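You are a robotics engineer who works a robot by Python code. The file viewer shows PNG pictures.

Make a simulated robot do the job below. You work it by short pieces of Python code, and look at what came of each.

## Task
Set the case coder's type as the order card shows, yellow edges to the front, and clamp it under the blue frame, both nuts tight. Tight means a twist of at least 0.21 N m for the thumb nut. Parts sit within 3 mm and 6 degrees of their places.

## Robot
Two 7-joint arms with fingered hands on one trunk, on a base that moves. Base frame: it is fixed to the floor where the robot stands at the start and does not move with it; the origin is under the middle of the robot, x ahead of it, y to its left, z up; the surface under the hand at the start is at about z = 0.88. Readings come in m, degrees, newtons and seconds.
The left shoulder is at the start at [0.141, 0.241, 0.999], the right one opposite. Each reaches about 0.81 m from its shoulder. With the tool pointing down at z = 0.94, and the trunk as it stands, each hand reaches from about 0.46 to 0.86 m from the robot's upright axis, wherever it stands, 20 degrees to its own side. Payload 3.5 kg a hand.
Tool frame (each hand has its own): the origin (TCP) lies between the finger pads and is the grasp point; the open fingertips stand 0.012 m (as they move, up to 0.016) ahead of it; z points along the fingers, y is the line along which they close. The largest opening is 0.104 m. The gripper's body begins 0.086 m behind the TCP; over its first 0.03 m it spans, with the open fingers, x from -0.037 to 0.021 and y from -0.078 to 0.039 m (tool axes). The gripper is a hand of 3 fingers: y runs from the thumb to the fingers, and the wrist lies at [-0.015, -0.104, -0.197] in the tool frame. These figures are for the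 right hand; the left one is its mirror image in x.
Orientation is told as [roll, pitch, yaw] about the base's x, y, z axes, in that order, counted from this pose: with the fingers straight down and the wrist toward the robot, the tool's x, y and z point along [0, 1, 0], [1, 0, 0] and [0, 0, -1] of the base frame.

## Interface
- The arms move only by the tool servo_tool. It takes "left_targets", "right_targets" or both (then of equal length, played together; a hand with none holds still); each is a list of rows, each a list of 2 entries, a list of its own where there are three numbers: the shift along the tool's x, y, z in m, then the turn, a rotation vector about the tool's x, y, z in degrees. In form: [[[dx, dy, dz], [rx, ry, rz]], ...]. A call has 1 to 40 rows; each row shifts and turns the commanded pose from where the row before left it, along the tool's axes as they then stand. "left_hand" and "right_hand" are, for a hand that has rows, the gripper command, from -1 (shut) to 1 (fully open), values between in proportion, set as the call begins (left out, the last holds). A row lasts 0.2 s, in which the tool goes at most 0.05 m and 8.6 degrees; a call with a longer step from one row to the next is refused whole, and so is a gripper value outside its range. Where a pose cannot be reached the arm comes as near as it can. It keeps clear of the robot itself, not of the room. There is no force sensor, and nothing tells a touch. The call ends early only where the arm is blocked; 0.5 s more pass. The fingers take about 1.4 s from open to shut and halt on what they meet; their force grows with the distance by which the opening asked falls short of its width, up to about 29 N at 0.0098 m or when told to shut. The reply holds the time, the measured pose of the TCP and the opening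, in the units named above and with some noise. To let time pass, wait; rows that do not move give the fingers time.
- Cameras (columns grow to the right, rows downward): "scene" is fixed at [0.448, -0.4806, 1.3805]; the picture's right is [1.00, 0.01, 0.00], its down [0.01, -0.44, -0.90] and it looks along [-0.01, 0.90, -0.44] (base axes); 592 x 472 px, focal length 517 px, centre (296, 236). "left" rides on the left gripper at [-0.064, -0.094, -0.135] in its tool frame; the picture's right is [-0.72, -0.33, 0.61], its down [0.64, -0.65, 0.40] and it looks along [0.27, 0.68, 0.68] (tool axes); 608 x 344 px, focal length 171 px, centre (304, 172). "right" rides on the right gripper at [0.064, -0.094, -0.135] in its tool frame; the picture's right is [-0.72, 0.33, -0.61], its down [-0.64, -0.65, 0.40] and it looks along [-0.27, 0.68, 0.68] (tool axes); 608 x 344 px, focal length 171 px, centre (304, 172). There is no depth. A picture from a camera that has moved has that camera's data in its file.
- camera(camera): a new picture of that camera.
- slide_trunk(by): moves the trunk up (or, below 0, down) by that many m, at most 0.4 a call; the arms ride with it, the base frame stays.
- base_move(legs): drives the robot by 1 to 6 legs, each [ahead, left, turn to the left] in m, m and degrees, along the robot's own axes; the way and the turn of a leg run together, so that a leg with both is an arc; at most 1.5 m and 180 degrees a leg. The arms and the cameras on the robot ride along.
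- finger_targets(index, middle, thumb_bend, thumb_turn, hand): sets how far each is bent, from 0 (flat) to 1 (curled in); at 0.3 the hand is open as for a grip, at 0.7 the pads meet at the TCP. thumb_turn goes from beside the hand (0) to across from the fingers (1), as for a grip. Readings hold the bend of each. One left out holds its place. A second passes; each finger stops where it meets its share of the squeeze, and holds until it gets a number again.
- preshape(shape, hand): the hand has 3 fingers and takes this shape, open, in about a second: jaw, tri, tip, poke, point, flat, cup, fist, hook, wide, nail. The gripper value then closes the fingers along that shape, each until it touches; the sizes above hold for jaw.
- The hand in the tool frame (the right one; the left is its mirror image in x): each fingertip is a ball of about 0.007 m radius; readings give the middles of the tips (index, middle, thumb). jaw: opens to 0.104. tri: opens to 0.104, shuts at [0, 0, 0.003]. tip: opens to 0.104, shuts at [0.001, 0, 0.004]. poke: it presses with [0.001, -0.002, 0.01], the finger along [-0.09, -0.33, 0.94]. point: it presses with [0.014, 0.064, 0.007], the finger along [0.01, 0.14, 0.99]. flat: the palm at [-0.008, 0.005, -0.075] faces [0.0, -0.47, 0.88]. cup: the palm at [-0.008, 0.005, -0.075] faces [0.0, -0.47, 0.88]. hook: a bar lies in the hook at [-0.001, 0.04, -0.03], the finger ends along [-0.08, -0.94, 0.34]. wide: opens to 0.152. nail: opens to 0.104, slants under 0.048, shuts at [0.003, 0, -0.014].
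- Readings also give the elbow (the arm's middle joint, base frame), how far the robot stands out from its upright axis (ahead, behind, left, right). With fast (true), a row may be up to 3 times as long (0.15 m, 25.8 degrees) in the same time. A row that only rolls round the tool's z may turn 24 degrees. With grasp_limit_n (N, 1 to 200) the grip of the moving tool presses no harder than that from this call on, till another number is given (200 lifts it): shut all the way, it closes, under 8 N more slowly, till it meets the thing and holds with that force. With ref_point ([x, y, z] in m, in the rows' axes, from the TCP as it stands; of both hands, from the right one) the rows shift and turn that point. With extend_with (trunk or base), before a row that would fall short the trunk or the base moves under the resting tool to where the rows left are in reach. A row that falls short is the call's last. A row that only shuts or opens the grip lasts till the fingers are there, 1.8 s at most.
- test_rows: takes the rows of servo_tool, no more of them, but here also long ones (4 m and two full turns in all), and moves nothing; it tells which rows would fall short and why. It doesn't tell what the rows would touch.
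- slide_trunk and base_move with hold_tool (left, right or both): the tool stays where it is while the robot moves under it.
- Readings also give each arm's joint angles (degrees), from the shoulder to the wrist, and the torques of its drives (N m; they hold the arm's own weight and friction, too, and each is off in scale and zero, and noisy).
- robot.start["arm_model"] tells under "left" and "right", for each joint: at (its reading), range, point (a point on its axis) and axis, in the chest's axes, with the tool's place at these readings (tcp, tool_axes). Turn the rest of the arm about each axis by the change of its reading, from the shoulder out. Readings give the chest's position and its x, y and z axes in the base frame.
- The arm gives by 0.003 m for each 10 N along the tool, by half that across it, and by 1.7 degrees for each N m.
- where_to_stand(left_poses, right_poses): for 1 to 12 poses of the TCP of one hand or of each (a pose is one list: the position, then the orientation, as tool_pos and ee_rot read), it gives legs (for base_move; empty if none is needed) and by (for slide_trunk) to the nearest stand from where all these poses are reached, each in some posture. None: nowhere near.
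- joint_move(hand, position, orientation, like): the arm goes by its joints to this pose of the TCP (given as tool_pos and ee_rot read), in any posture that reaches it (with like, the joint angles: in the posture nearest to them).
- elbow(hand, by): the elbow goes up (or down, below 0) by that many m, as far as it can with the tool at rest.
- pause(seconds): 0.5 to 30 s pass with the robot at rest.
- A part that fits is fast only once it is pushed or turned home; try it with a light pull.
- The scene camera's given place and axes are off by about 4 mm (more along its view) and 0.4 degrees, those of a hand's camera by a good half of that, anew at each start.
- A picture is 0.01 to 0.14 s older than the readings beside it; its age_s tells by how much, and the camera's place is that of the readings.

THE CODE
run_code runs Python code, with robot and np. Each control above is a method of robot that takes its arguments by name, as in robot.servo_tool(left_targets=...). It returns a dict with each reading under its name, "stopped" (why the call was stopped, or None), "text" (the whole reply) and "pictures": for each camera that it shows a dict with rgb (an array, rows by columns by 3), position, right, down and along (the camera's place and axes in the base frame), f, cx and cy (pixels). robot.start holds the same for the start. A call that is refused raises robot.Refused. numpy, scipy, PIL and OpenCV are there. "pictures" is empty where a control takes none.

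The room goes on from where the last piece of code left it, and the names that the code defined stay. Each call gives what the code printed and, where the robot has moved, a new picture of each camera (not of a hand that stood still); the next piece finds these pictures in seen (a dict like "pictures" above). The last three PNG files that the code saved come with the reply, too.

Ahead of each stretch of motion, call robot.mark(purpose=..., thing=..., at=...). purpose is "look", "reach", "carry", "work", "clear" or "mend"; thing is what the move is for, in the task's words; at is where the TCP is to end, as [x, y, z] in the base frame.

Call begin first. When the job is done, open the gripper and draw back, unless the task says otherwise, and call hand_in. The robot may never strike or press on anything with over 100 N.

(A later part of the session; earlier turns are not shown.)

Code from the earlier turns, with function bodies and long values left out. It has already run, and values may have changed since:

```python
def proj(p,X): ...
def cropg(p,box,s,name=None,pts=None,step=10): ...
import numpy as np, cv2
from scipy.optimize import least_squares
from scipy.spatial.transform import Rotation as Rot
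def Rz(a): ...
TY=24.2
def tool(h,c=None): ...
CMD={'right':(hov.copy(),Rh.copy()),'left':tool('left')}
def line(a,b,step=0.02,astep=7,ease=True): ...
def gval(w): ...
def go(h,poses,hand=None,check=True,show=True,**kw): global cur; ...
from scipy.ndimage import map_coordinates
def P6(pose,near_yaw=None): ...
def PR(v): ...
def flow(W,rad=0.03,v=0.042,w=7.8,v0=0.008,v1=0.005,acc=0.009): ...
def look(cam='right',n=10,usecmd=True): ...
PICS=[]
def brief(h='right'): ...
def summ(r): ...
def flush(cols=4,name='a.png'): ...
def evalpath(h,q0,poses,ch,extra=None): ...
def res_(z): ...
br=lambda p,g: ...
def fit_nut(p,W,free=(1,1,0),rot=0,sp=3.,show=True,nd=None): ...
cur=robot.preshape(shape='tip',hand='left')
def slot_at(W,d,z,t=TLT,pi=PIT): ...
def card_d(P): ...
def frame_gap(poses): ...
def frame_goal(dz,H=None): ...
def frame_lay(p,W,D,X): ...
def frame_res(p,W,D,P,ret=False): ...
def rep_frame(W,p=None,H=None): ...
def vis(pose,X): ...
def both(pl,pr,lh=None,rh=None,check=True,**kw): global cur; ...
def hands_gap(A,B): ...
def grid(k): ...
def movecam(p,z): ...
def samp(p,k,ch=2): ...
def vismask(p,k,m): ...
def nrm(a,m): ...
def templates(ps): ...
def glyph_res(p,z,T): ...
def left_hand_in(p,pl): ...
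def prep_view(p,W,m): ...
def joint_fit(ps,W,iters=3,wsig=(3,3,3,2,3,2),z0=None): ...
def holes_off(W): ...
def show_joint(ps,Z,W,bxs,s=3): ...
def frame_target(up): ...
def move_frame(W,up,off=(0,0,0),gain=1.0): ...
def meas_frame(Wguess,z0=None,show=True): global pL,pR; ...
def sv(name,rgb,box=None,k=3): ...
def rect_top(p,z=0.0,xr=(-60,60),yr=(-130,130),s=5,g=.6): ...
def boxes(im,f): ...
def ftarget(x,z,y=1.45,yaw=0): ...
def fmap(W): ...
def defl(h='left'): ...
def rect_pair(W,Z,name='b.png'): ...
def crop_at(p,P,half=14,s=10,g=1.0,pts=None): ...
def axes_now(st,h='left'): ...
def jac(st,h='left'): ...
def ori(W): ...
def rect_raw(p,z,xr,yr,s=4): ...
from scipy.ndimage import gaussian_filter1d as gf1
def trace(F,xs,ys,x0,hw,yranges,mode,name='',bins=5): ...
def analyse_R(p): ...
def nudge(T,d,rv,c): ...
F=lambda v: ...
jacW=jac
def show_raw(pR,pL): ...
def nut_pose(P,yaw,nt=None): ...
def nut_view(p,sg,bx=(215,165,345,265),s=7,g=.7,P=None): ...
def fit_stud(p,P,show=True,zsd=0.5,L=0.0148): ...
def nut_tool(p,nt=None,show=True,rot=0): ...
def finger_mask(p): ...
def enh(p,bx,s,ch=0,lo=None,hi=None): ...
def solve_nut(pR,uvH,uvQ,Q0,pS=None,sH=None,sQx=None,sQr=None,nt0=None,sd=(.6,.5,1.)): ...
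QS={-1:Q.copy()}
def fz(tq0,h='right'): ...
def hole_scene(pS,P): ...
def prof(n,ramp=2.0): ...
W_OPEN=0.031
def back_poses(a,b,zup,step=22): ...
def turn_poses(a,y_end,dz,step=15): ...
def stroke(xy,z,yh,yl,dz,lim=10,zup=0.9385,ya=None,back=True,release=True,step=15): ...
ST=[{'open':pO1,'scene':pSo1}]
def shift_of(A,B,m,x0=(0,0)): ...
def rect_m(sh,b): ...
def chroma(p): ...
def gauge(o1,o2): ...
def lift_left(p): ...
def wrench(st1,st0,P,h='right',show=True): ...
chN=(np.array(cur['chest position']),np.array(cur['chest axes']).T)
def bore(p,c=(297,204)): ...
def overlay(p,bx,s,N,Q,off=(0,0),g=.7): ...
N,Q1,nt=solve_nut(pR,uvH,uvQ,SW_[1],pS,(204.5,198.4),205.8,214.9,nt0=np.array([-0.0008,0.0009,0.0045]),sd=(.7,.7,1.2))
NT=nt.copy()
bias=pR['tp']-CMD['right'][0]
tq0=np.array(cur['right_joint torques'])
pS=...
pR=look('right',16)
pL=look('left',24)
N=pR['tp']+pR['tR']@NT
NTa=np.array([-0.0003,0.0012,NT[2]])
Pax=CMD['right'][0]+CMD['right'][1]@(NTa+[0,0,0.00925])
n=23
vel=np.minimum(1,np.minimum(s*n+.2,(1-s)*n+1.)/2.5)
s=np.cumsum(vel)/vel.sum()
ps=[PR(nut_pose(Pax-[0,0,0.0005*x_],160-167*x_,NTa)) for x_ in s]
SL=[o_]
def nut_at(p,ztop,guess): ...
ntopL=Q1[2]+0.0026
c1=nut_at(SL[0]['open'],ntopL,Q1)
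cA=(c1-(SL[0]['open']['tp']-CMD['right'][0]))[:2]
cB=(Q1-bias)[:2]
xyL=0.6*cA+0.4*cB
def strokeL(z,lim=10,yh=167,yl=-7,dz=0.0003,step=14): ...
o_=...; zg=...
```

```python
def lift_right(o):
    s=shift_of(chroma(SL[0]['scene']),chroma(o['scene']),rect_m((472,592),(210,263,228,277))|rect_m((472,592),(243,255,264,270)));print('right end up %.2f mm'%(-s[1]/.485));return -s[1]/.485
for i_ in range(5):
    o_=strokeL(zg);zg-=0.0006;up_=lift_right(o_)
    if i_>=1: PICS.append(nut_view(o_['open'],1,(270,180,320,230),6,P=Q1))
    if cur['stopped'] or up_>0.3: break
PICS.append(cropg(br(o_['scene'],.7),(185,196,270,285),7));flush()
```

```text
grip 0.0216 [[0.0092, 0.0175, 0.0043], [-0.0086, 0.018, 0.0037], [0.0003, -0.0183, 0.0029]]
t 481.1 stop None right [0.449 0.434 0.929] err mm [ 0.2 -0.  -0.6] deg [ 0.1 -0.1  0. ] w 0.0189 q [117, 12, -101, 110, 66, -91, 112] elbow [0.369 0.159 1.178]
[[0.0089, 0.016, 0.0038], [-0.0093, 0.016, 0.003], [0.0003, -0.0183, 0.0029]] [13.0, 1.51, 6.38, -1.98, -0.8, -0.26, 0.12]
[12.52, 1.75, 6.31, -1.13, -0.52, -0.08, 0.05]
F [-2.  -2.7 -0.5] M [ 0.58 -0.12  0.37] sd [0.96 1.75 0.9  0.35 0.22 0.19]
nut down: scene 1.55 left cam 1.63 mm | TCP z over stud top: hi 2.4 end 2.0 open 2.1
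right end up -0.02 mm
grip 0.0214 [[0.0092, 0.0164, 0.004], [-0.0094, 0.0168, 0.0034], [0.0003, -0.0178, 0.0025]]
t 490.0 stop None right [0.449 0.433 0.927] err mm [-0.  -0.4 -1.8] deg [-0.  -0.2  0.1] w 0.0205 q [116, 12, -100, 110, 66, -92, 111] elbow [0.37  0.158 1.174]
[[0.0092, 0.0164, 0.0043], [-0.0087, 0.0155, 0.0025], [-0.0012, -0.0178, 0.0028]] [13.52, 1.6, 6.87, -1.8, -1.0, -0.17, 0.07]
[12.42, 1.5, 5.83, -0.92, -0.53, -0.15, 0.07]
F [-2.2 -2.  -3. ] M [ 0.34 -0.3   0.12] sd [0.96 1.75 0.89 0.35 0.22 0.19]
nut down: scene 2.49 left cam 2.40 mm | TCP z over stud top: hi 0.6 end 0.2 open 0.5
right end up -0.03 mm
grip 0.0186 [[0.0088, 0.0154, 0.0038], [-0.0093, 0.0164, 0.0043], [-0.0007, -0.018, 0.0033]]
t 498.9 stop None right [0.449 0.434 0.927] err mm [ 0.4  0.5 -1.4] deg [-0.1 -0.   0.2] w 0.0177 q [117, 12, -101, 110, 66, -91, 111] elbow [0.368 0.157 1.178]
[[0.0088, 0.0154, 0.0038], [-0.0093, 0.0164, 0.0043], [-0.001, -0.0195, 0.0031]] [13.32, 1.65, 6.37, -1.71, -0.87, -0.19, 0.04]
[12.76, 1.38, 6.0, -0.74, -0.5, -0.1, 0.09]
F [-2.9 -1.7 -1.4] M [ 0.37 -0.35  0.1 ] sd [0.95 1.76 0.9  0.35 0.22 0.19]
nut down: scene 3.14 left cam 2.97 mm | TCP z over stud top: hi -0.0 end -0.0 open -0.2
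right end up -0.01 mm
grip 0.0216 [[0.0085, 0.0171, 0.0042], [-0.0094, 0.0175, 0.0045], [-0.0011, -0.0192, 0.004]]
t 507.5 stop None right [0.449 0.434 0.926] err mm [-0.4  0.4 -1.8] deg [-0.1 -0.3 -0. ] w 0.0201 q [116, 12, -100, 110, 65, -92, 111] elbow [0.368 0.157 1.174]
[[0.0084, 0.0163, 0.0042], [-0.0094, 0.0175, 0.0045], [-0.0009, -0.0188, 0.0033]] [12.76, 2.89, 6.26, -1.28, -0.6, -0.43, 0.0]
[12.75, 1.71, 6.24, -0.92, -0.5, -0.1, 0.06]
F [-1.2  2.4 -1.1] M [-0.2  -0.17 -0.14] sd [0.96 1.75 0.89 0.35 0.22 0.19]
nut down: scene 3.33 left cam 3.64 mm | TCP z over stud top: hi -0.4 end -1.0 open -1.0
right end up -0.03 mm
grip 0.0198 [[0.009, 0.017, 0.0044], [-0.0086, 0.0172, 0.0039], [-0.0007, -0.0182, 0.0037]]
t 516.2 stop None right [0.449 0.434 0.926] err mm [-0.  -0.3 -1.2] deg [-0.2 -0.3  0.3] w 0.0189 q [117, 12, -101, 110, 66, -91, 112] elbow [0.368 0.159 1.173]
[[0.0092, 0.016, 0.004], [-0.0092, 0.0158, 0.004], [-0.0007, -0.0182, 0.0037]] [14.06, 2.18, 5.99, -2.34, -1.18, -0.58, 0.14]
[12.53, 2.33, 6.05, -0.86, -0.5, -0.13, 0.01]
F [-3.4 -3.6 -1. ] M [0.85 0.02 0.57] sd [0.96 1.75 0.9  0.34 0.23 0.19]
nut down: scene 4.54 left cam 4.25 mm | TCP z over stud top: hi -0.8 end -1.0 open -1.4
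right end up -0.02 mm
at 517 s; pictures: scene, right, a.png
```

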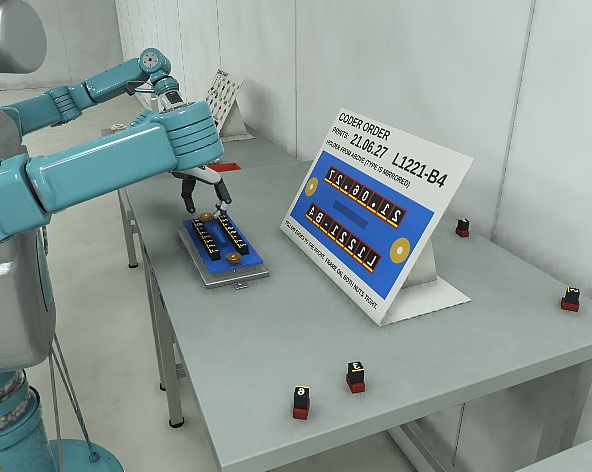

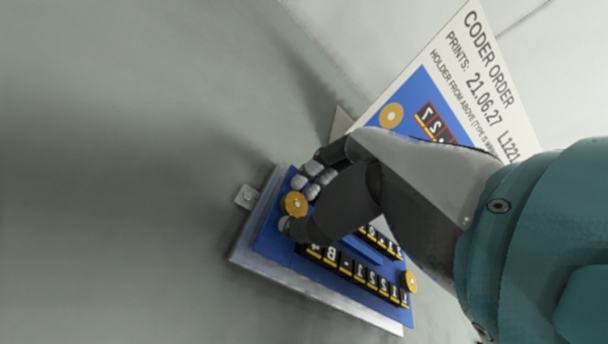

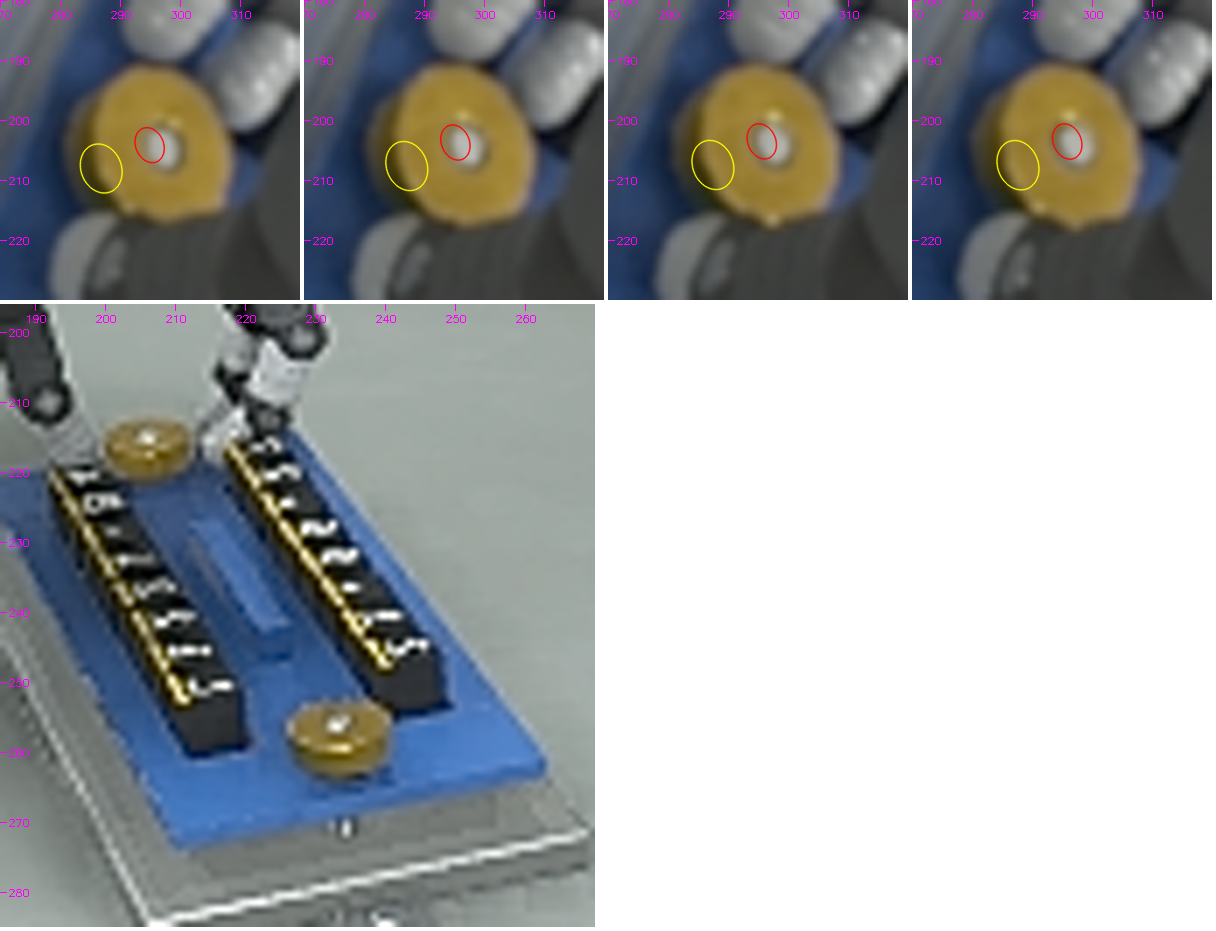

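```python
print((zg-Q1[2])*1e3)
o_=strokeL(zg+0.0004);up_=lift_right(o_)
for k_ in('hi','grip','end','open'): PICS.append(nut_view(o_[k_],1,(270,180,320,230),6,P=Q1))
PICS.append(cropg(br(o_['scene'],.7),(185,196,270,285),7));flush()
```

```text
-0.10000000000032205
grip 0.0216 [[0.0089, 0.0176, 0.0044], [-0.009, 0.016, 0.004], [-0.0003, -0.0181, 0.0016]]
t 524.8 stop None right [0.449 0.433 0.926] err mm [ 1.  -0.9 -0.8] deg [-0.1 -0.3  0.3] w 0.0195 q [118, 12, -102, 111, 66, -90, 112] elbow [0.369 0.158 1.177]
[[0.0096, 0.0147, 0.0041], [-0.0093, 0.0148, 0.0041], [-0.0034, -0.0198, 0.0034]] [12.78, 1.35, 6.87, -1.79, -0.97, 0.22, 0.33]
[12.87, 2.28, 6.2, -0.82, -0.47, -0.14, 0.04]
F [-2.3 -5.5  0.6] M [ 0.54 -0.01  0.5 ] sd [0.96 1.75 0.9  0.34 0.23 0.19]
nut down: scene 4.66 left cam 4.85 mm | TCP z over stud top: hi -1.2 end -0.8 open -2.4
right end up 0.10 mm
at 526 s; pictures: scene, a.png
```

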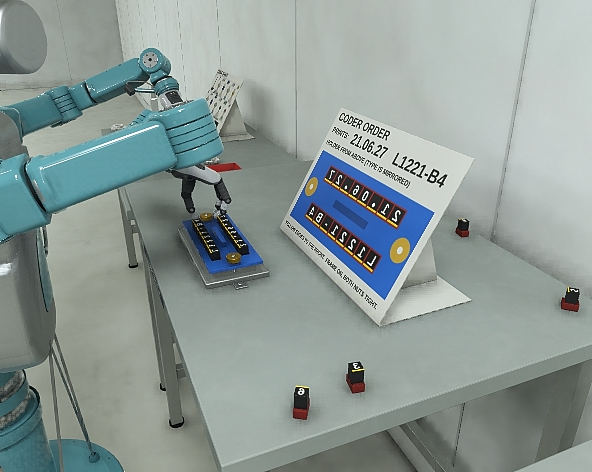

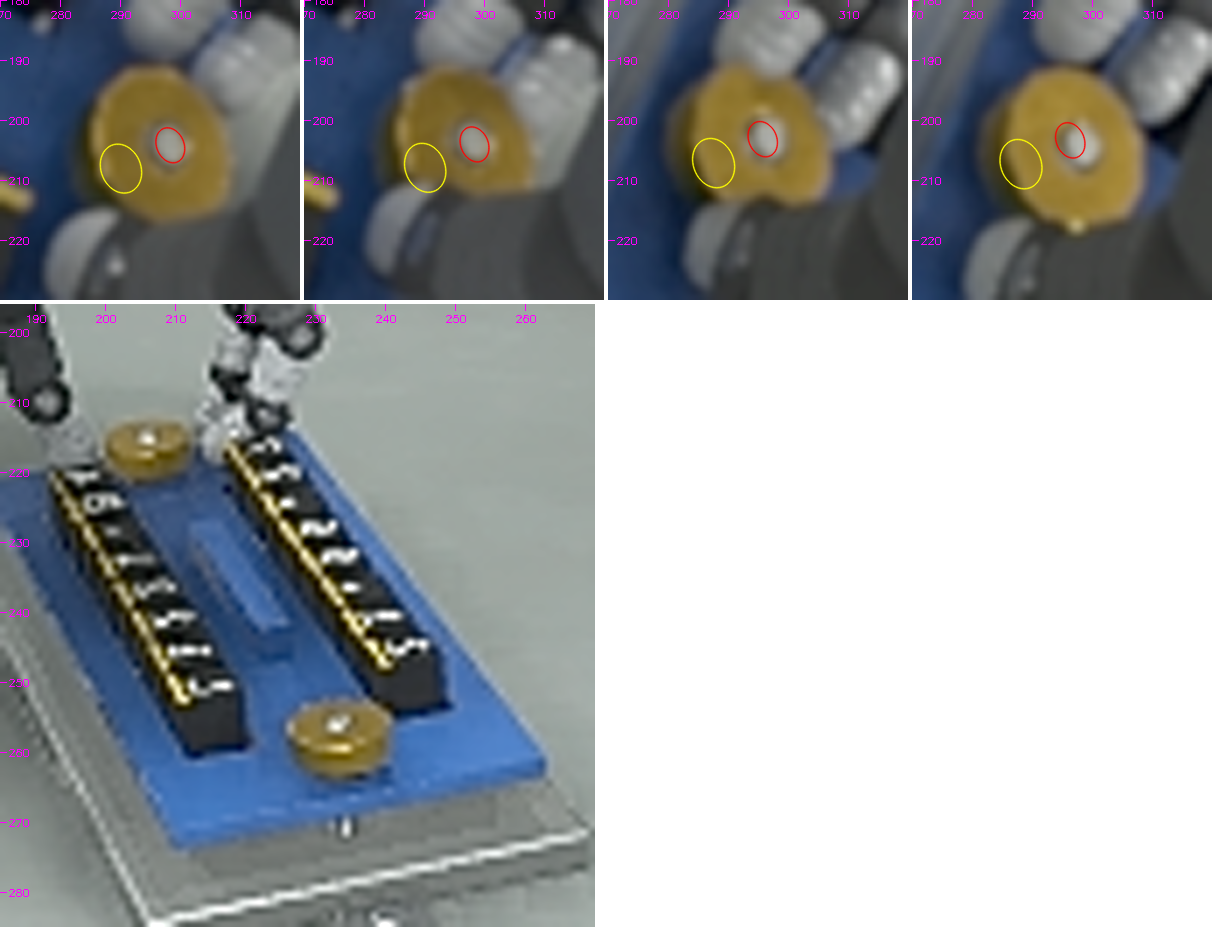

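```python
def tighten(xy,z,yh,yl,lim,ya,zup=0.9385,back=True,step=7,P=None):
    b=np.r_[xy,z,yh,0,0];robot.mark(purpose='work',thing='thumb nut',at=F(b[:3]))
    if back is True: go('right',back_poses(P6(CMD['right'],ya),b,zup),show=False)
    elif back: go('right',back,show=False)
    o={'hi':look('right',10)}
    go('right',[CMD['right']],hand=-1,grasp_limit_n=lim,show=False);o['grip']=look('right',10);print('grip',cur['right_width'],cur['right_fingertips'],cur['right_joint torques'])
    n=int(np.ceil(abs(yh-yl)/step))+1;go('right',[PR(np.r_[xy,z,yh+(yl-yh)*x,0,0]) for x in prof(n,1.5)]);print(cur['right_fingertips'],cur['right_joint torques']);o['end']=look('right',10)
    return o
def let_go(o):
    go('right',[CMD['right']],hand=gval(W_OPEN),show=False);o['open']=look('right',16);o['scene']=look('scene',16);o['left']=look('left',20);print('open',cur['right_width'],cur['right_joint torques']);wrench(o['end']['state'],o['open']['state'],None)
o_=tighten(xyL,zg+0.0002,90,15,26,-7)
for k_ in('hi','grip','end'): PICS.append(nut_view(o_[k_],1,(255,170,325,240),6,P=Q1))
pS=look('scene',16);PICS.append(cropg(br(pS,.7),(185,196,270,285),7));flush()
```

```text
grip 0.018 [[0.0108, 0.015, 0.0035], [-0.01, 0.015, 0.003], [-0.0015, -0.0186, 0.0028]] [13.43, 0.09, 7.15, -0.34, 0.41, 0.71, 0.03]
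t 532.4 stop None right [0.446 0.438 0.925] err mm [-3.8  2.4 -2.5] deg [ 0.3 -0.1  1.4] w 0.0158 q [118, 19, -103, 116, 62, -75, 92] elbow [0.366 0.118 1.177]
[[0.0091, 0.0121, 0.0042], [-0.0106, 0.0167, 0.0037], [-0.0058, -0.0168, 0.0028]] [14.41, 4.78, 4.45, -3.52, -0.97, -1.96, 0.19]
at 532 s; pictures: scene, right, a.png
```

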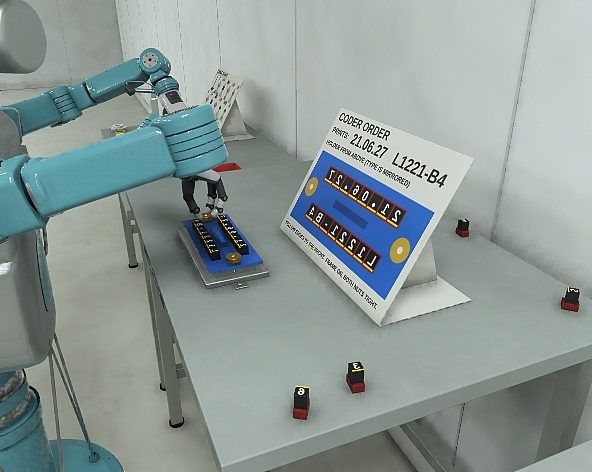

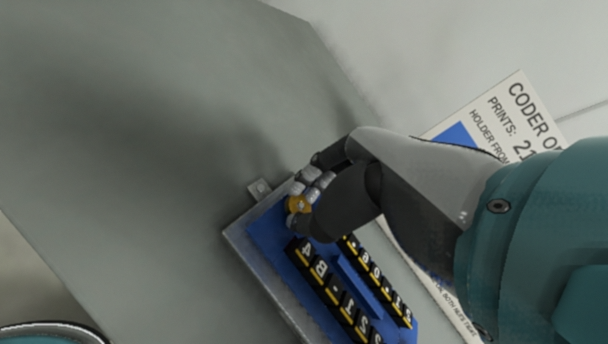

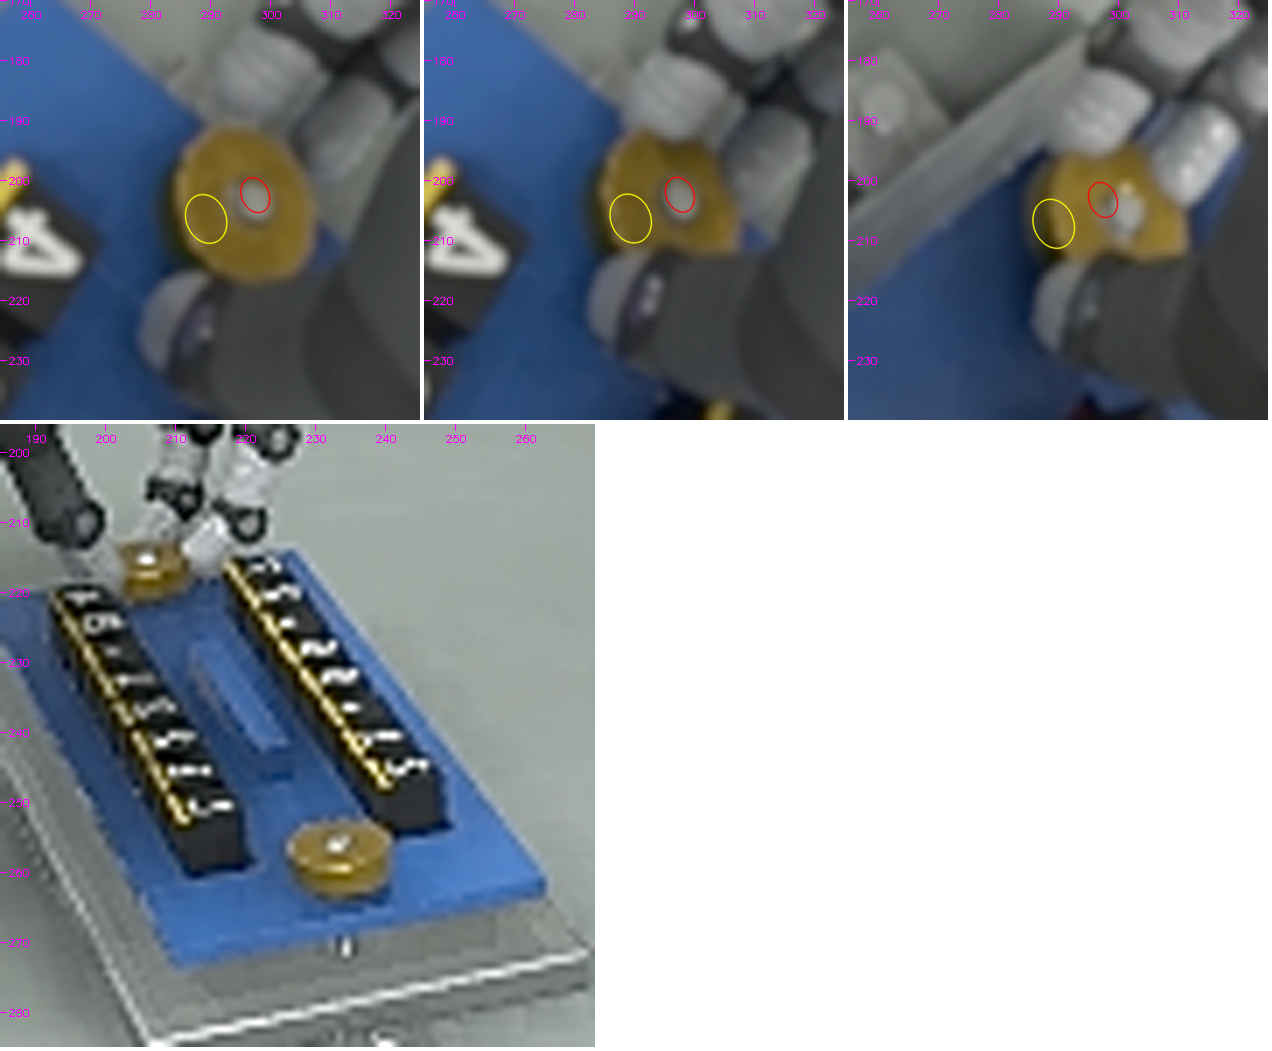

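```python
let_go(o_);TL1=o_
w_=wrench(o_['end']['state'],o_['open']['state'],None,show=False);tc_=np.array(o_['end']['state']['right_tool_pos']);ax_=np.r_[xyL,tc_[2]]
print('Mz about the stud %.2f'%(w_[5]+np.cross(tc_-ax_,w_[:3])[2]))
brief('right');print(cur['right_fingertips'])
A,B=SL[0]['left'],o_['left'];n_=shift_of(chroma(A),chroma(B),rect_m((344,608),(312,80,323,96)));d_=proj(A,Q1-[0,0,.001])-proj(A,Q1);print('down',n_@d_/(d_@d_));lift_right(o_)
print(wrench(SL[-1]['end']['state'],SL[-1]['open']['state'],None))
```

```text
open 0.0297 [12.88, 1.18, 6.33, -0.85, -0.47, 0.06, 0.06]
F [-5.7  5.8 -0.8] M [ 0.18 -0.17  0.51] sd [0.97 1.76 0.93 0.35 0.22 0.17]
Mz about the stud 0.51
t 533.8 stop None right [0.45  0.434 0.926] err mm [ 0.8  0.1 -1.3] deg [-0.2 -0.3  0.3] w 0.0297 q [118, 19, -103, 115, 62, -76, 92] elbow [0.363 0.119 1.18 ]
[[0.0083, 0.023, 0.0048], [-0.0085, 0.0232, 0.0035], [0.0005, -0.0237, 0.0025]]
down 4.904604767384012
right end up 0.06 mm
F [-2.3 -5.5  0.6] M [ 0.54 -0.01  0.5 ] sd [0.96 1.75 0.9  0.34 0.23 0.19]
[ 0.138  -6.0134  0.5896  0.4918  0.2145  0.497 ]
at 534 s; pictures: scene, right
```

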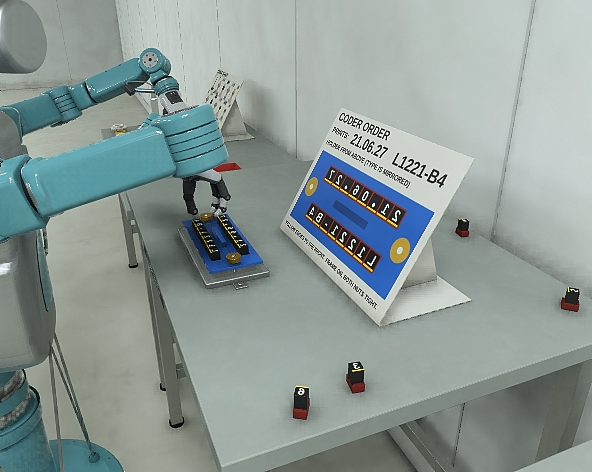

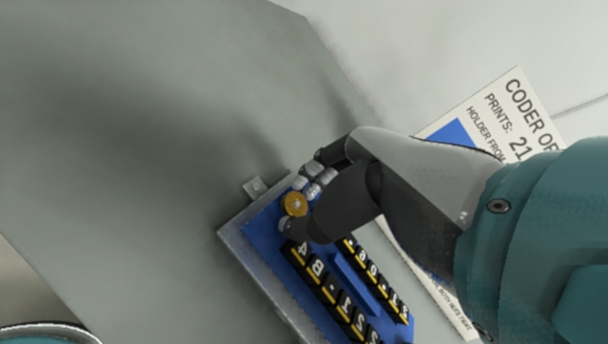

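```python
Q=QS[-1];a_=P6(CMD['right'],15);zR=Q[2]-0.0006;b_=np.r_[Q[:2],zR,12,0,0]
ps=flow([a_,a_+[0,0,0.034,0,0,0],b_+[0,0,0.036,0,0,0],b_],rad=[0.016,0.016],v=0.03,v0=0.005,v1=0.003,acc=0.007)
r=evalpath('right',np.array(cur['right_joint angles']),ps,chN);print(summ(r));print(np.array([(p_[0]-Q)@Rz(TY)*1e3 for p_ in ps]).round(0).tolist())
print(summ(evalpath('right',r['q'],[PR(np.r_[Q[:2],zR,y,0,0]) for y in(0,-12,-24,-34)],chN)))
robot.mark(purpose='reach',thing='thumb nut',at=F(b_[:3]))
go('right',ps);print(cur['right_fingertips'])
pR=look('right',16);pS=look('scene',16);pL=look('left',20)
print(((nut_at(pR,Q[2]-0.0018,Q)-pR['tp'])@Rz(TY)*1e3).round(2))
PICS.append(nut_view(pR,-1,(255,170,325,240),7,P=Q));PICS.append(cropg(br(pS,.7),(205,225,270,280),9));flush()
```

```text
arm 163 hand 131 self 131 margin 8(j4) err 0.0 rows 13 dq 6 q [122, 64, -106, 136, 62, -71, 71]
[[4.0, 216.0, 8.0], [4.0, 216.0, 22.0], [4.0, 201.0, 34.0], [3.0, 174.0, 34.0], [3.0, 146.0, 34.0], [2.0, 118.0, 35.0], [2.0, 89.0, 35.0], [1.0, 61.0, 35.0], [1.0, 32.0, 35.0], [0.0, 7.0, 34.0], [0.0, 0.0, 18.0], [0.0, 0.0, 5.0], [0.0, 0.0, -1.0]]
arm 169 hand 130 self 167 margin 7(j4) err 0.0 rows 4 dq 14 q [121, 46, -104, 131, 67, -101, 122]
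t 536.9 stop None right [0.446 0.218 0.926] err mm [ 1.8  0.5 -1. ] deg [-0.4 -0.2  0.2] w 0.0297 q [120, 64, -106, 135, 60, -70, 71] elbow [ 0.249 -0.078  1.143]
[[0.0083, 0.023, 0.0048], [-0.0085, 0.0232, 0.0035], [-0.0015, -0.0244, 0.0026]]
[ 0.32 -0.6  -7.16]
at 537 s; pictures: scene, right, a.png
```

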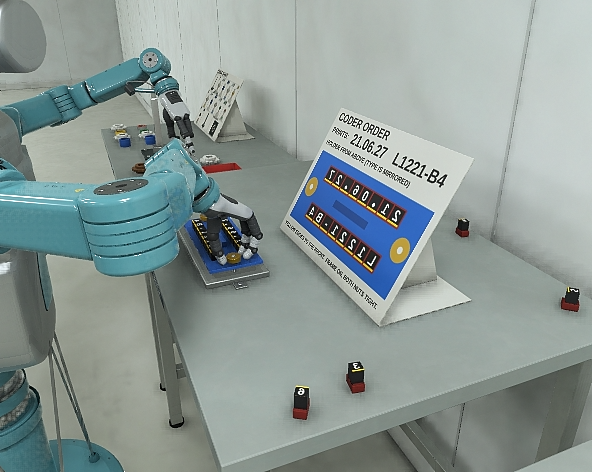

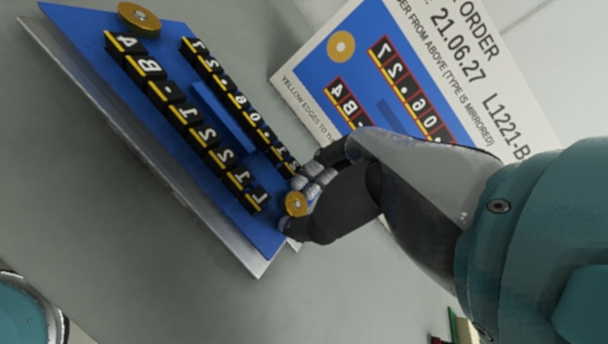

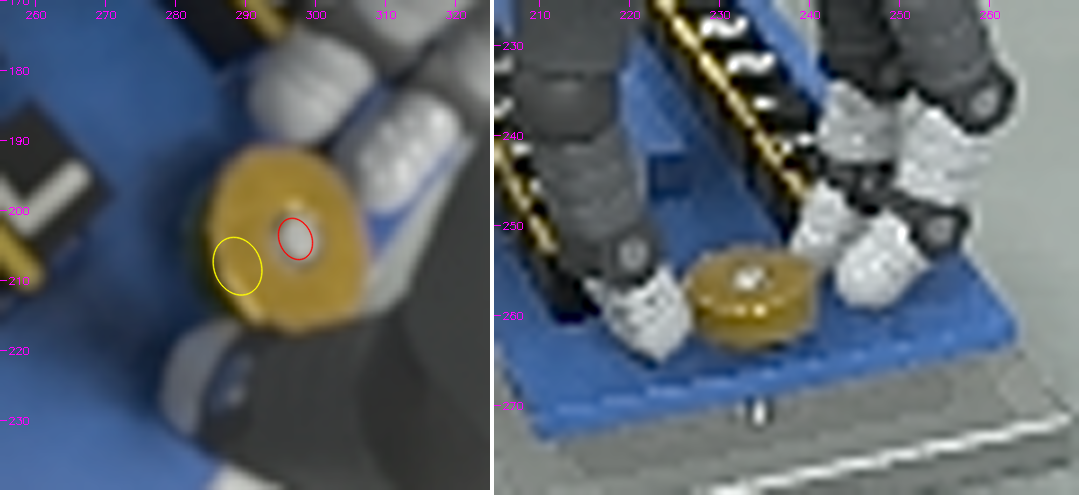

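```python
TR_=[]
def twistR(back):
    bk=[PR(np.r_[Q[:2],zR,-34+46*x,0,0]) for x in(0.15,0.5,0.85,1.0)] if back else False
    o=tighten(Q[:2],zR,12,-34,26,-34,back=bk,step=8);e=o['end']['state'];yawerr=np.degrees(Rot.from_matrix(tool('right',e)[1]@CMD['right'][1].T).as_rotvec())[2]
    let_go(o);y0=np.degrees(Rot.from_matrix(tool('right')[1]@CMD['right'][1].T).as_rotvec())[2];TR_.append(o)
    s=shift_of(chroma(ST[-1]['scene']),chroma(o['scene']),rect_m((472,592),(227,250,239,263)))
    print('wind-up %.1f deg, thumb x %.1f mm, nut down %.2f mm'%(yawerr-y0,e['right_fingertips'][2][0]*1e3,s[1]/.485));return yawerr-y0,e['right_fingertips'][2][0]
twistR(False);o_=TR_[-1]
for k_ in('grip','end','open'): PICS.append(nut_view(o_[k_],-1,(255,170,325,240),6,P=Q))
PICS.append(cropg(br(o_['scene'],.7),(205,225,270,280),9));flush()
```

```text
grip 0.0187 [[0.0091, 0.0154, 0.004], [-0.0097, 0.016, 0.0025], [-0.0003, -0.0177, 0.0027]] [9.66, -0.23, 6.23, -1.01, -0.77, 0.15, 0.01]
t 540.0 stop None right [0.446 0.22  0.926] err mm [ 0.7  2.6 -0.8] deg [-0.2 -0.2  0.7] w 0.0152 q [120, 46, -105, 131, 66, -100, 122] elbow [ 0.313 -0.008  1.166]
[[0.0093, 0.0137, 0.0038], [-0.0103, 0.0149, 0.0039], [-0.0045, -0.0173, 0.0017]] [12.0, 0.12, 6.05, -1.94, -1.17, -0.95, 0.25]
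open 0.0307 [10.75, -0.4, 5.66, -0.66, -0.44, -0.25, 0.03]
F [-2.9  0.7 -2. ] M [0.33 0.02 0.37] sd [1.03 1.83 1.01 0.36 0.24 0.2 ]
wind-up 0.3 deg, thumb x -4.5 mm, nut down 0.18 mm
at 541 s; pictures: scene, right, a.png
```

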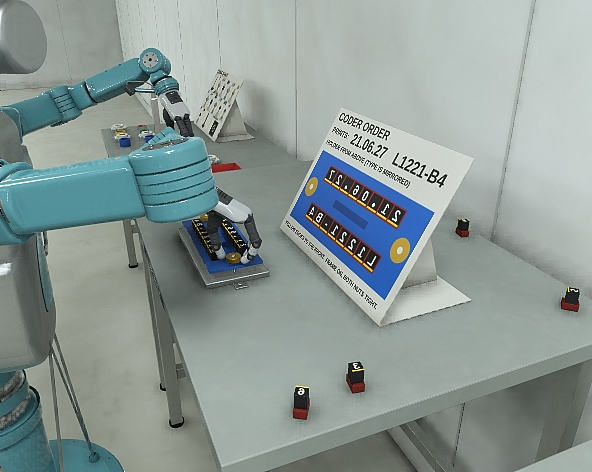

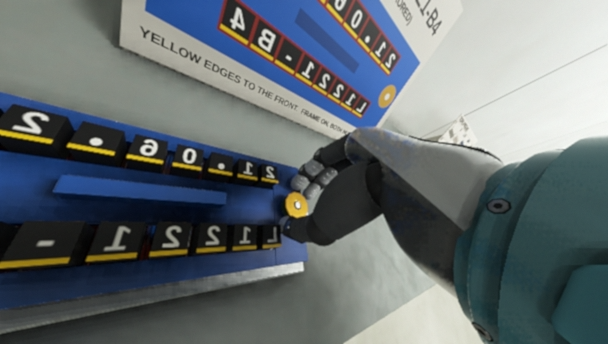

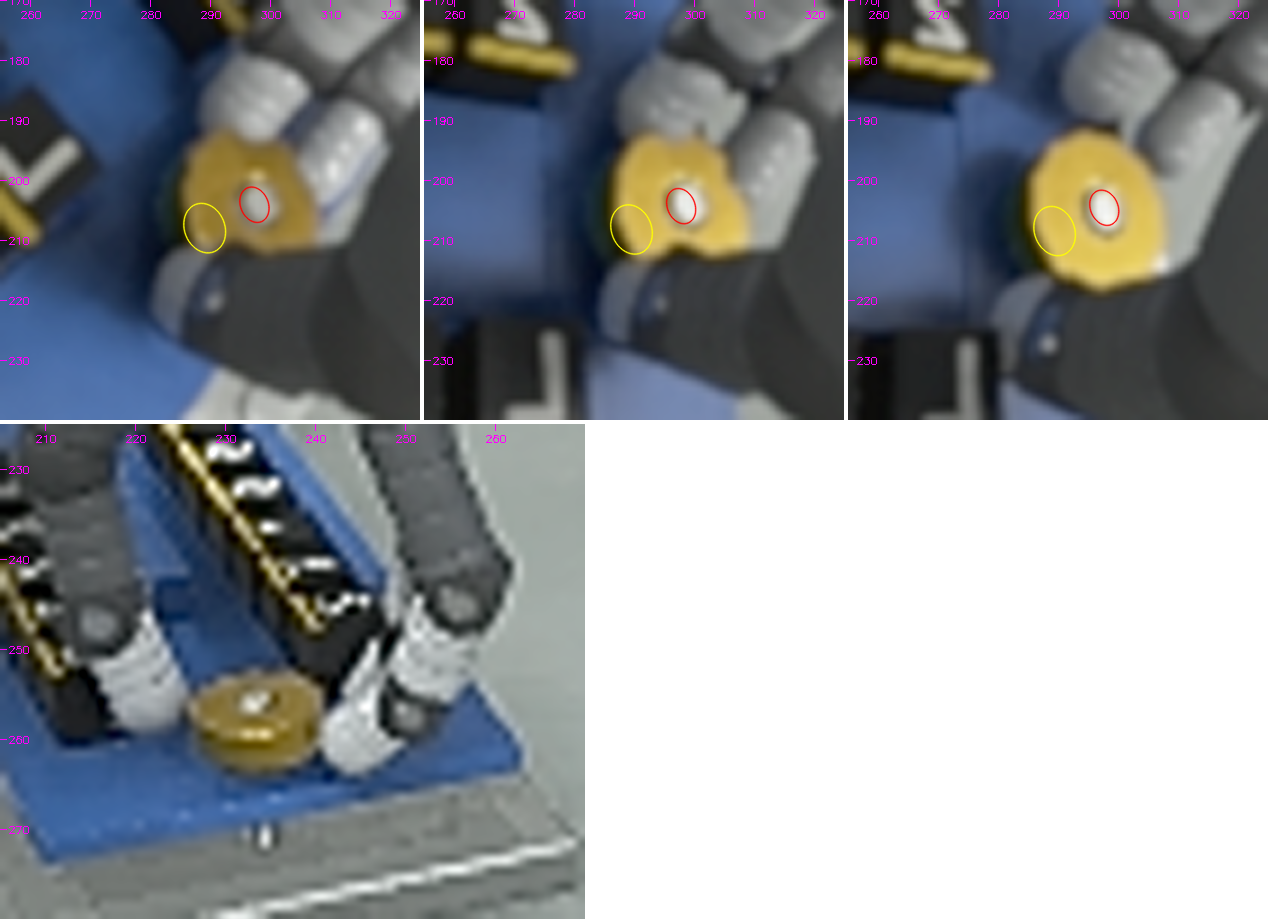

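```python
twistR(True);o_=TR_[-1]
for k_ in('grip','end','open'): PICS.append(nut_view(o_[k_],-1,(255,170,325,240),6,P=Q))
PICS.append(cropg(br(o_['scene'],.7),(205,225,270,280),9));flush()
```

```text
grip 0.0181 [[0.0091, 0.0153, 0.0039], [-0.0082, 0.0146, 0.0042], [0.0002, -0.0175, 0.0031]] [10.0, -0.86, 6.44, -0.59, -0.45, 0.47, 0.03]
t 545.7 stop None right [0.446 0.217 0.926] err mm [ 1.2 -0.5 -1.2] deg [-0.2 -0.2  0.2] w 0.0159 q [119, 46, -105, 131, 66, -101, 122] elbow [ 0.315 -0.011  1.166]
[[0.0091, 0.0153, 0.0039], [-0.0102, 0.0132, 0.0037], [-0.0053, -0.0161, 0.0024]] [12.36, -0.98, 7.09, -1.59, -1.39, 0.37, 0.41]
open 0.0308 [10.56, 0.47, 5.44, -0.46, -0.52, -0.19, 0.04]
F [-4.4 -5.9 -2.4] M [ 0.49 -0.23  0.51] sd [1.03 1.83 1.01 0.36 0.24 0.2 ]
wind-up -0.0 deg, thumb x -5.3 mm, nut down 0.10 mm
at 547 s; pictures: scene, a.png
```

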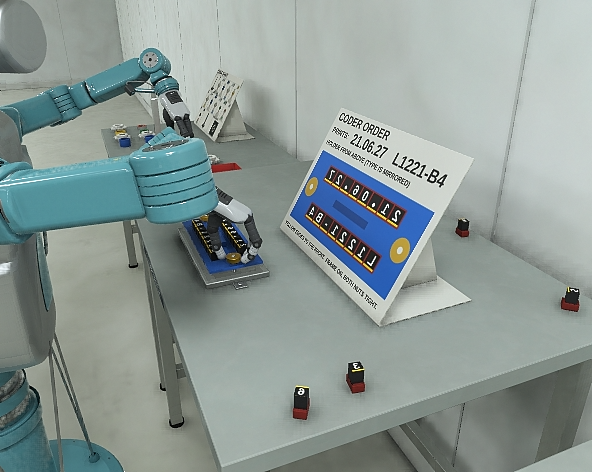

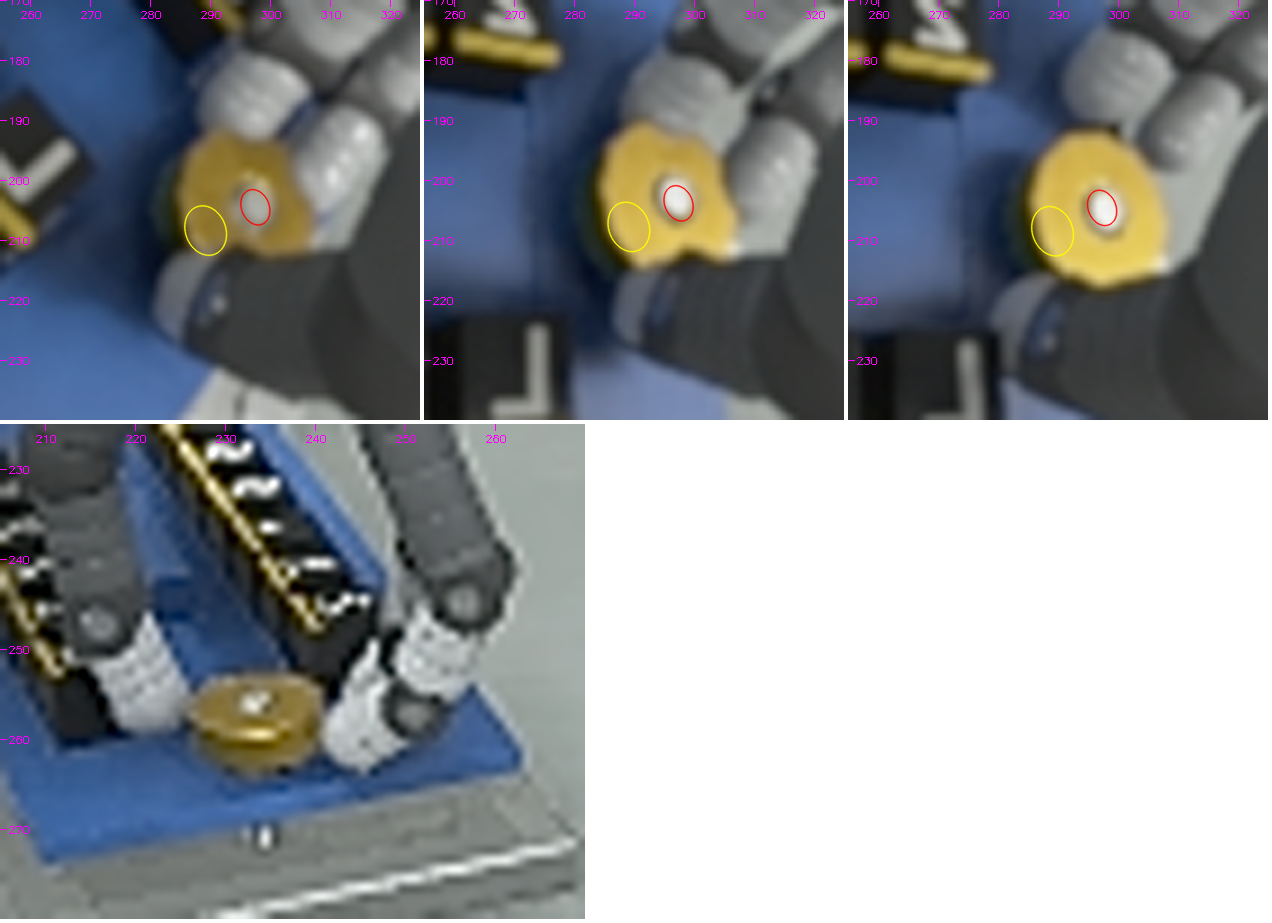

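```python
def wrench2(st1,st0,ms=0.15,h='right'):
    ax,pt,tc=jacW(st1,h);Jm=np.c_[np.cross(ax,tc-pt),ax];d=-(np.array(st1[h+'_joint torques'])-st0[h+'_joint torques']);sd=np.array([.5,.5,.35,.3,.08,.08,.035])
    A=np.r_[Jm/sd[:,None],np.diag([1/20]*3+[1/ms,1/ms,1/2.])];w=np.linalg.lstsq(A,np.r_[d/sd,np.zeros(6)],rcond=None)[0];cov=np.linalg.inv(A.T@A);R=tool(h,st1)[1]
    return 'Ftool %s Mxy %s Mz %.2f +- %.2f thumb %.1f'%((w[:3]@R).round(1),(w[3:]@R)[:2].round(2),w[5],cov[5,5]**.5,st1[h+'_fingertips'][2][0]*1e3)
for nm_,L_ in(('right run',ST[1:]),('left run',SL),('left tight',[TL1]),('right tight',TR_)):
    print(nm_)
    for o_ in L_: print('  ',wrench2(o_['end']['state'],o_['open']['state']))
bx=(280,187,314,221)
pNow=look('right',40)
for p_ in(ST[-1]['open'],TR_[0]['open'],TR_[1]['open']): PICS.append(enh(p_,bx,13,(1,.5,0),0,340))
for o_ in(ST[-1],TR_[0],TR_[1]): PICS.append(cropg(br(o_['scene'],.7),(222,248,246,268),18,step=5))
flush()
```

```text
right run
   Ftool [ 0.5 -0.5 -2.5] Mxy [0.09 0.02] Mz -0.02 +- 0.09 thumb -0.5
   Ftool [ 5.9 -2.4 -3.1] Mxy [-0.01  0.01] Mz 0.08 +- 0.09 thumb 1.4
   Ftool [ 0.9 -0.2 -1.2] Mxy [-0.01  0.01] Mz 0.05 +- 0.09 thumb 0.6
   Ftool [ 4.5 -0.9 -3.4] Mxy [-0.02  0.02] Mz 0.10 +- 0.09 thumb 1.9
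   Ftool [ 4.9  0.4 -3. ] Mxy [-0.04  0.  ] Mz 0.07 +- 0.09 thumb 1.7
   Ftool [ 4.8 -0.  -2.5] Mxy [-0.01 -0.02] Mz 0.06 +- 0.09 thumb 1.1
   Ftool [ 4.2  0.4 -5.8] Mxy [ 0.05 -0.03] Mz 0.03 +- 0.09 thumb 0.3
   Ftool [ 6.2 -0.4 -8.2] Mxy [0.1  0.14] Mz 0.16 +- 0.09 thumb 1.3
left run
   Ftool [-5.8 -0.6 -4.5] Mxy [-0.03  0.15] Mz 0.15 +- 0.09 thumb -1.4
   Ftool [2.7 0.  2.2] Mxy [-0.01  0.07] Mz 0.16 +- 0.09 thumb 0.0
   Ftool [ 1.  -1.6  0.1] Mxy [-0.11 -0.07] Mz -0.08 +- 0.09 thumb 0.7
   Ftool [-0.5 -1.4  0.5] Mxy [-0.01  0.09] Mz 0.11 +- 0.09 thumb 0.3
   Ftool [-0.7 -1.3  2.7] Mxy [-0.08  0.05] Mz -0.04 +- 0.09 thumb -1.2
   Ftool [-0.3 -2.   1. ] Mxy [-0.09  0.06] Mz -0.07 +- 0.09 thumb -1.0
   Ftool [ 1.5 -1.1  0.7] Mxy [-0.06 -0.03] Mz -0.05 +- 0.09 thumb -0.9
   Ftool [-0.4 -3.   1.5] Mxy [0.05 0.14] Mz 0.19 +- 0.09 thumb -0.7
   Ftool [-3.6 -1.7 -0.5] Mxy [0.02 0.09] Mz 0.25 +- 0.09 thumb -3.4
left tight
   Ftool [ 7.7 -3.1  0.8] Mxy [-0.05  0.02] Mz 0.46 +- 0.08 thumb -5.8
right tight
   Ftool [ 0.2 -3.4  2.2] Mxy [0.04 0.04] Mz 0.23 +- 0.09 thumb -4.5
   Ftool [-5.1 -0.7  2.6] Mxy [-0.01  0.09] Mz 0.27 +- 0.09 thumb -5.3
at 547 s; pictures: a.png
```

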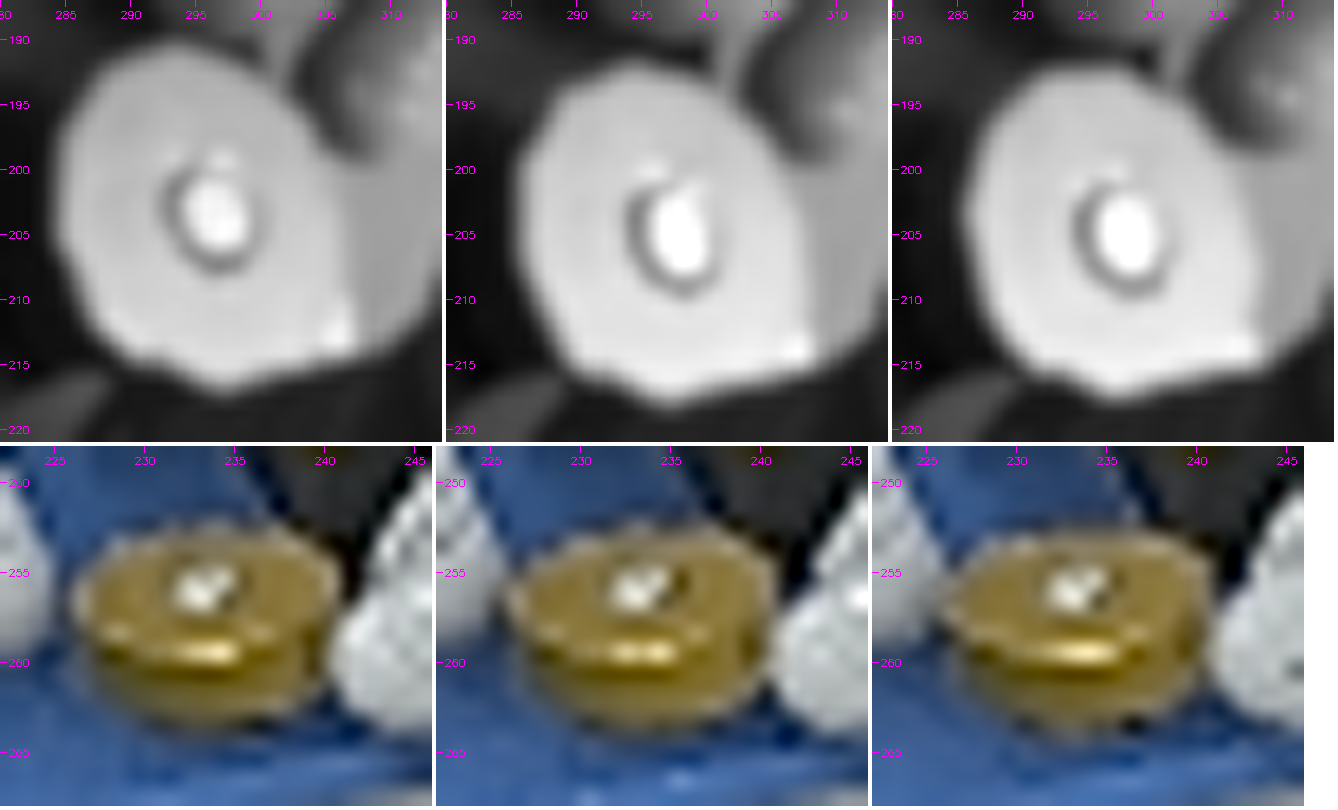

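```python
def rim(p,Qc,ztop):
    c=nut_at(p,ztop,Qc);c[2]=ztop;th=np.radians(np.arange(0,360,3.));rr=np.arange(10.5,16.5,.05)*1e-3
    G=c+np.stack([np.cos(th)[:,None]*rr,np.sin(th)[:,None]*rr,0*th[:,None]*rr],-1);uv=proj(p,G)-.5;I=p['rgb'][...,0].astype(float)
    S=map_coordinates(I,[uv[...,1],uv[...,0]],order=3);g=-np.gradient(gf1(S,4,axis=1),axis=1);g=np.maximum(g-g.max(1,keepdims=True)*.5,0);r=(g*rr).sum(1)/(g.sum(1)+1e-9)
    con=S[:,10]-S[:,-10];return th,r*1e3,con
def facet(p,Qc,ztop,ns=(12,),show=True):
    th,r,con=rim(p,Qc,ztop);ok=(con>0.55*np.percentile(con,90))&(np.abs(r-np.median(r))<1.0);res={}
    for n in ns:
        A=np.c_[np.ones_like(th),np.cos(th),np.sin(th),np.cos(2*th),np.sin(2*th),np.cos(3*th),np.sin(3*th),np.cos(n*th),np.sin(n*th)][ok];k=least_squares(lambda k:A@k-r[ok],np.r_[13.3,np.zeros(8)],loss='soft_l1',f_scale=.08).x
        res[n]=(round(float(np.hypot(*k[-2:])),3),round(float(np.degrees(np.arctan2(k[-1],k[-2]))/n%(360/n)),1))
    if show: print(ok.sum(),res)
    return res
for p_ in(ST[-2]['open'],ST[-1]['open'],TR_[0]['open'],TR_[1]['open'],pNow): facet(p_,Q,Q[2]-0.0018,ns=(8,10,12,14,16,18,20))
for o_ in SL[-4:]+[TL1]: facet(o_['open'],Q1,Q1[2]-0.002,ns=(8,10,12,14,16))
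```

```text
89 {8: (0.066, 31.0), 10: (0.027, 14.8), 12: (0.146, 20.9), 14: (0.064, 16.1), 16: (0.037, 20.4), 18: (0.04, 4.1), 20: (0.025, 7.6)}
78 {8: (0.08, 28.1), 10: (0.048, 23.3), 12: (0.171, 6.4), 14: (0.025, 9.0), 16: (0.049, 1.7), 18: (0.068, 5.8), 20: (0.027, 12.0)}
77 {8: (0.154, 20.8), 10: (0.034, 14.2), 12: (0.211, 6.4), 14: (0.071, 9.2), 16: (0.042, 5.0), 18: (0.034, 6.9), 20: (0.08, 13.2)}
69 {8: (0.069, 9.7), 10: (0.093, 9.5), 12: (0.166, 18.5), 14: (0.036, 16.5), 16: (0.017, 13.1), 18: (0.05, 10.0), 20: (0.084, 17.2)}
70 {8: (0.083, 11.7), 10: (0.103, 10.3), 12: (0.161, 18.5), 14: (0.016, 13.5), 16: (0.011, 8.9), 18: (0.034, 9.8), 20: (0.095, 17.3)}
110 {8: (0.179, 10.7), 10: (0.003, 23.8), 12: (0.057, 15.6), 14: (0.049, 1.1), 16: (0.014, 18.6)}
103 {8: (0.156, 6.9), 10: (0.174, 6.4), 12: (0.089, 1.0), 14: (0.12, 18.8), 16: (0.008, 8.4)}
112 {8: (0.19, 7.2), 10: (0.096, 18.9), 12: (0.195, 8.4), 14: (0.129, 0.6), 16: (0.089, 20.1)}
112 {8: (0.116, 14.1), 10: (0.163, 3.2), 12: (0.132, 27.0), 14: (0.106, 15.7), 16: (0.077, 16.6)}
82 {8: (0.094, 23.3), 10: (0.077, 10.8), 12: (0.095, 27.0), 14: (0.124, 19.8), 16: (0.016, 1.3)}
at 547 s; pictures: none, as the robot has not moved
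```

```python
print(summ(evalpath('right',np.array(cur['right_joint angles']),[PR(np.r_[Q[:2],zR,y,0,0]) for y in(-38,-43,-48)],chN)))
bk=[PR(np.r_[Q[:2],zR,-34+46*x,0,0]) for x in(0.15,0.5,0.85,1.0)]
o_=tighten(Q[:2],zR,12,-48,200,-34,back=bk,step=8)
pSe=look('scene',10)
if not cur['stopped']:
    go('right',[PR(np.r_[Q[:2],zR,y,0,0]) for y in(-43,-36)]);print(cur['right_fingertips'],cur['right_joint torques']);o_['eased']=look('right',8)
let_go(o_);TR_.append(o_)
print(wrench2(o_['end']['state'],o_['open']['state']));facet(o_['open'],Q,Q[2]-0.0018)
for k_ in('grip','end','open'): PICS.append(nut_view(o_[k_],-1,(255,170,325,240),6,P=Q))
PICS.append(cropg(br(pSe,.7),(205,225,270,280),9));PICS.append(cropg(br(o_['scene'],.7),(205,225,270,280),9));flush()
```

```text
arm 182 hand 138 self 167 margin 7(j6) err 0.0 rows 3 dq 4 q [119, 41, -103, 127, 73, -108, 134]
grip 0.0196 [[0.0091, 0.0143, 0.0034], [-0.0089, 0.015, 0.0049], [-0.0005, -0.0195, 0.0033]] [8.69, -0.83, 5.94, -0.68, -0.78, 0.23, 0.11]
t 551.8 stop None right [0.446 0.216 0.925] err mm [ 2.1 -0.9 -1.9] deg [-0.2 -0.5  0.3] w 0.0132 q [123, 40, -110, 126, 74, -103, 136] elbow [0.326 0.015 1.184]
[[0.0095, 0.0134, 0.0039], [-0.0068, 0.0137, 0.0043], [-0.0087, -0.0166, 0.0024]] [11.38, -1.61, 6.91, -0.81, -0.22, 0.51, 0.44]
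t 552.7 stop None right [0.443 0.213 0.925] err mm [ 0.5 -5.1 -1.9] deg [-0.4 -0.1 -0. ] w 0.0125 q [124, 44, -110, 131, 68, -99, 125] elbow [ 0.312 -0.005  1.181]
[[0.0121, 0.0147, 0.004], [-0.0082, 0.0109, 0.0029], [-0.0009, -0.0171, 0.0019]] [12.86, -3.14, 9.63, -1.8, -2.15, 2.43, 0.6]
open 0.0325 [10.99, -0.24, 5.85, -0.44, -0.33, 0.17, 0.06]
F [-0.4 -6.  -1.4] M [ 0.59 -0.22  0.76] sd [1.   1.8  0.97 0.36 0.23 0.19]
Ftool [-2.   3.1  1.8] Mxy [0.03 0.1 ] Mz 0.49 +- 0.09 thumb -8.7
80 {12: (0.205, 6.7)}
at 554 s; pictures: scene, a.png
```

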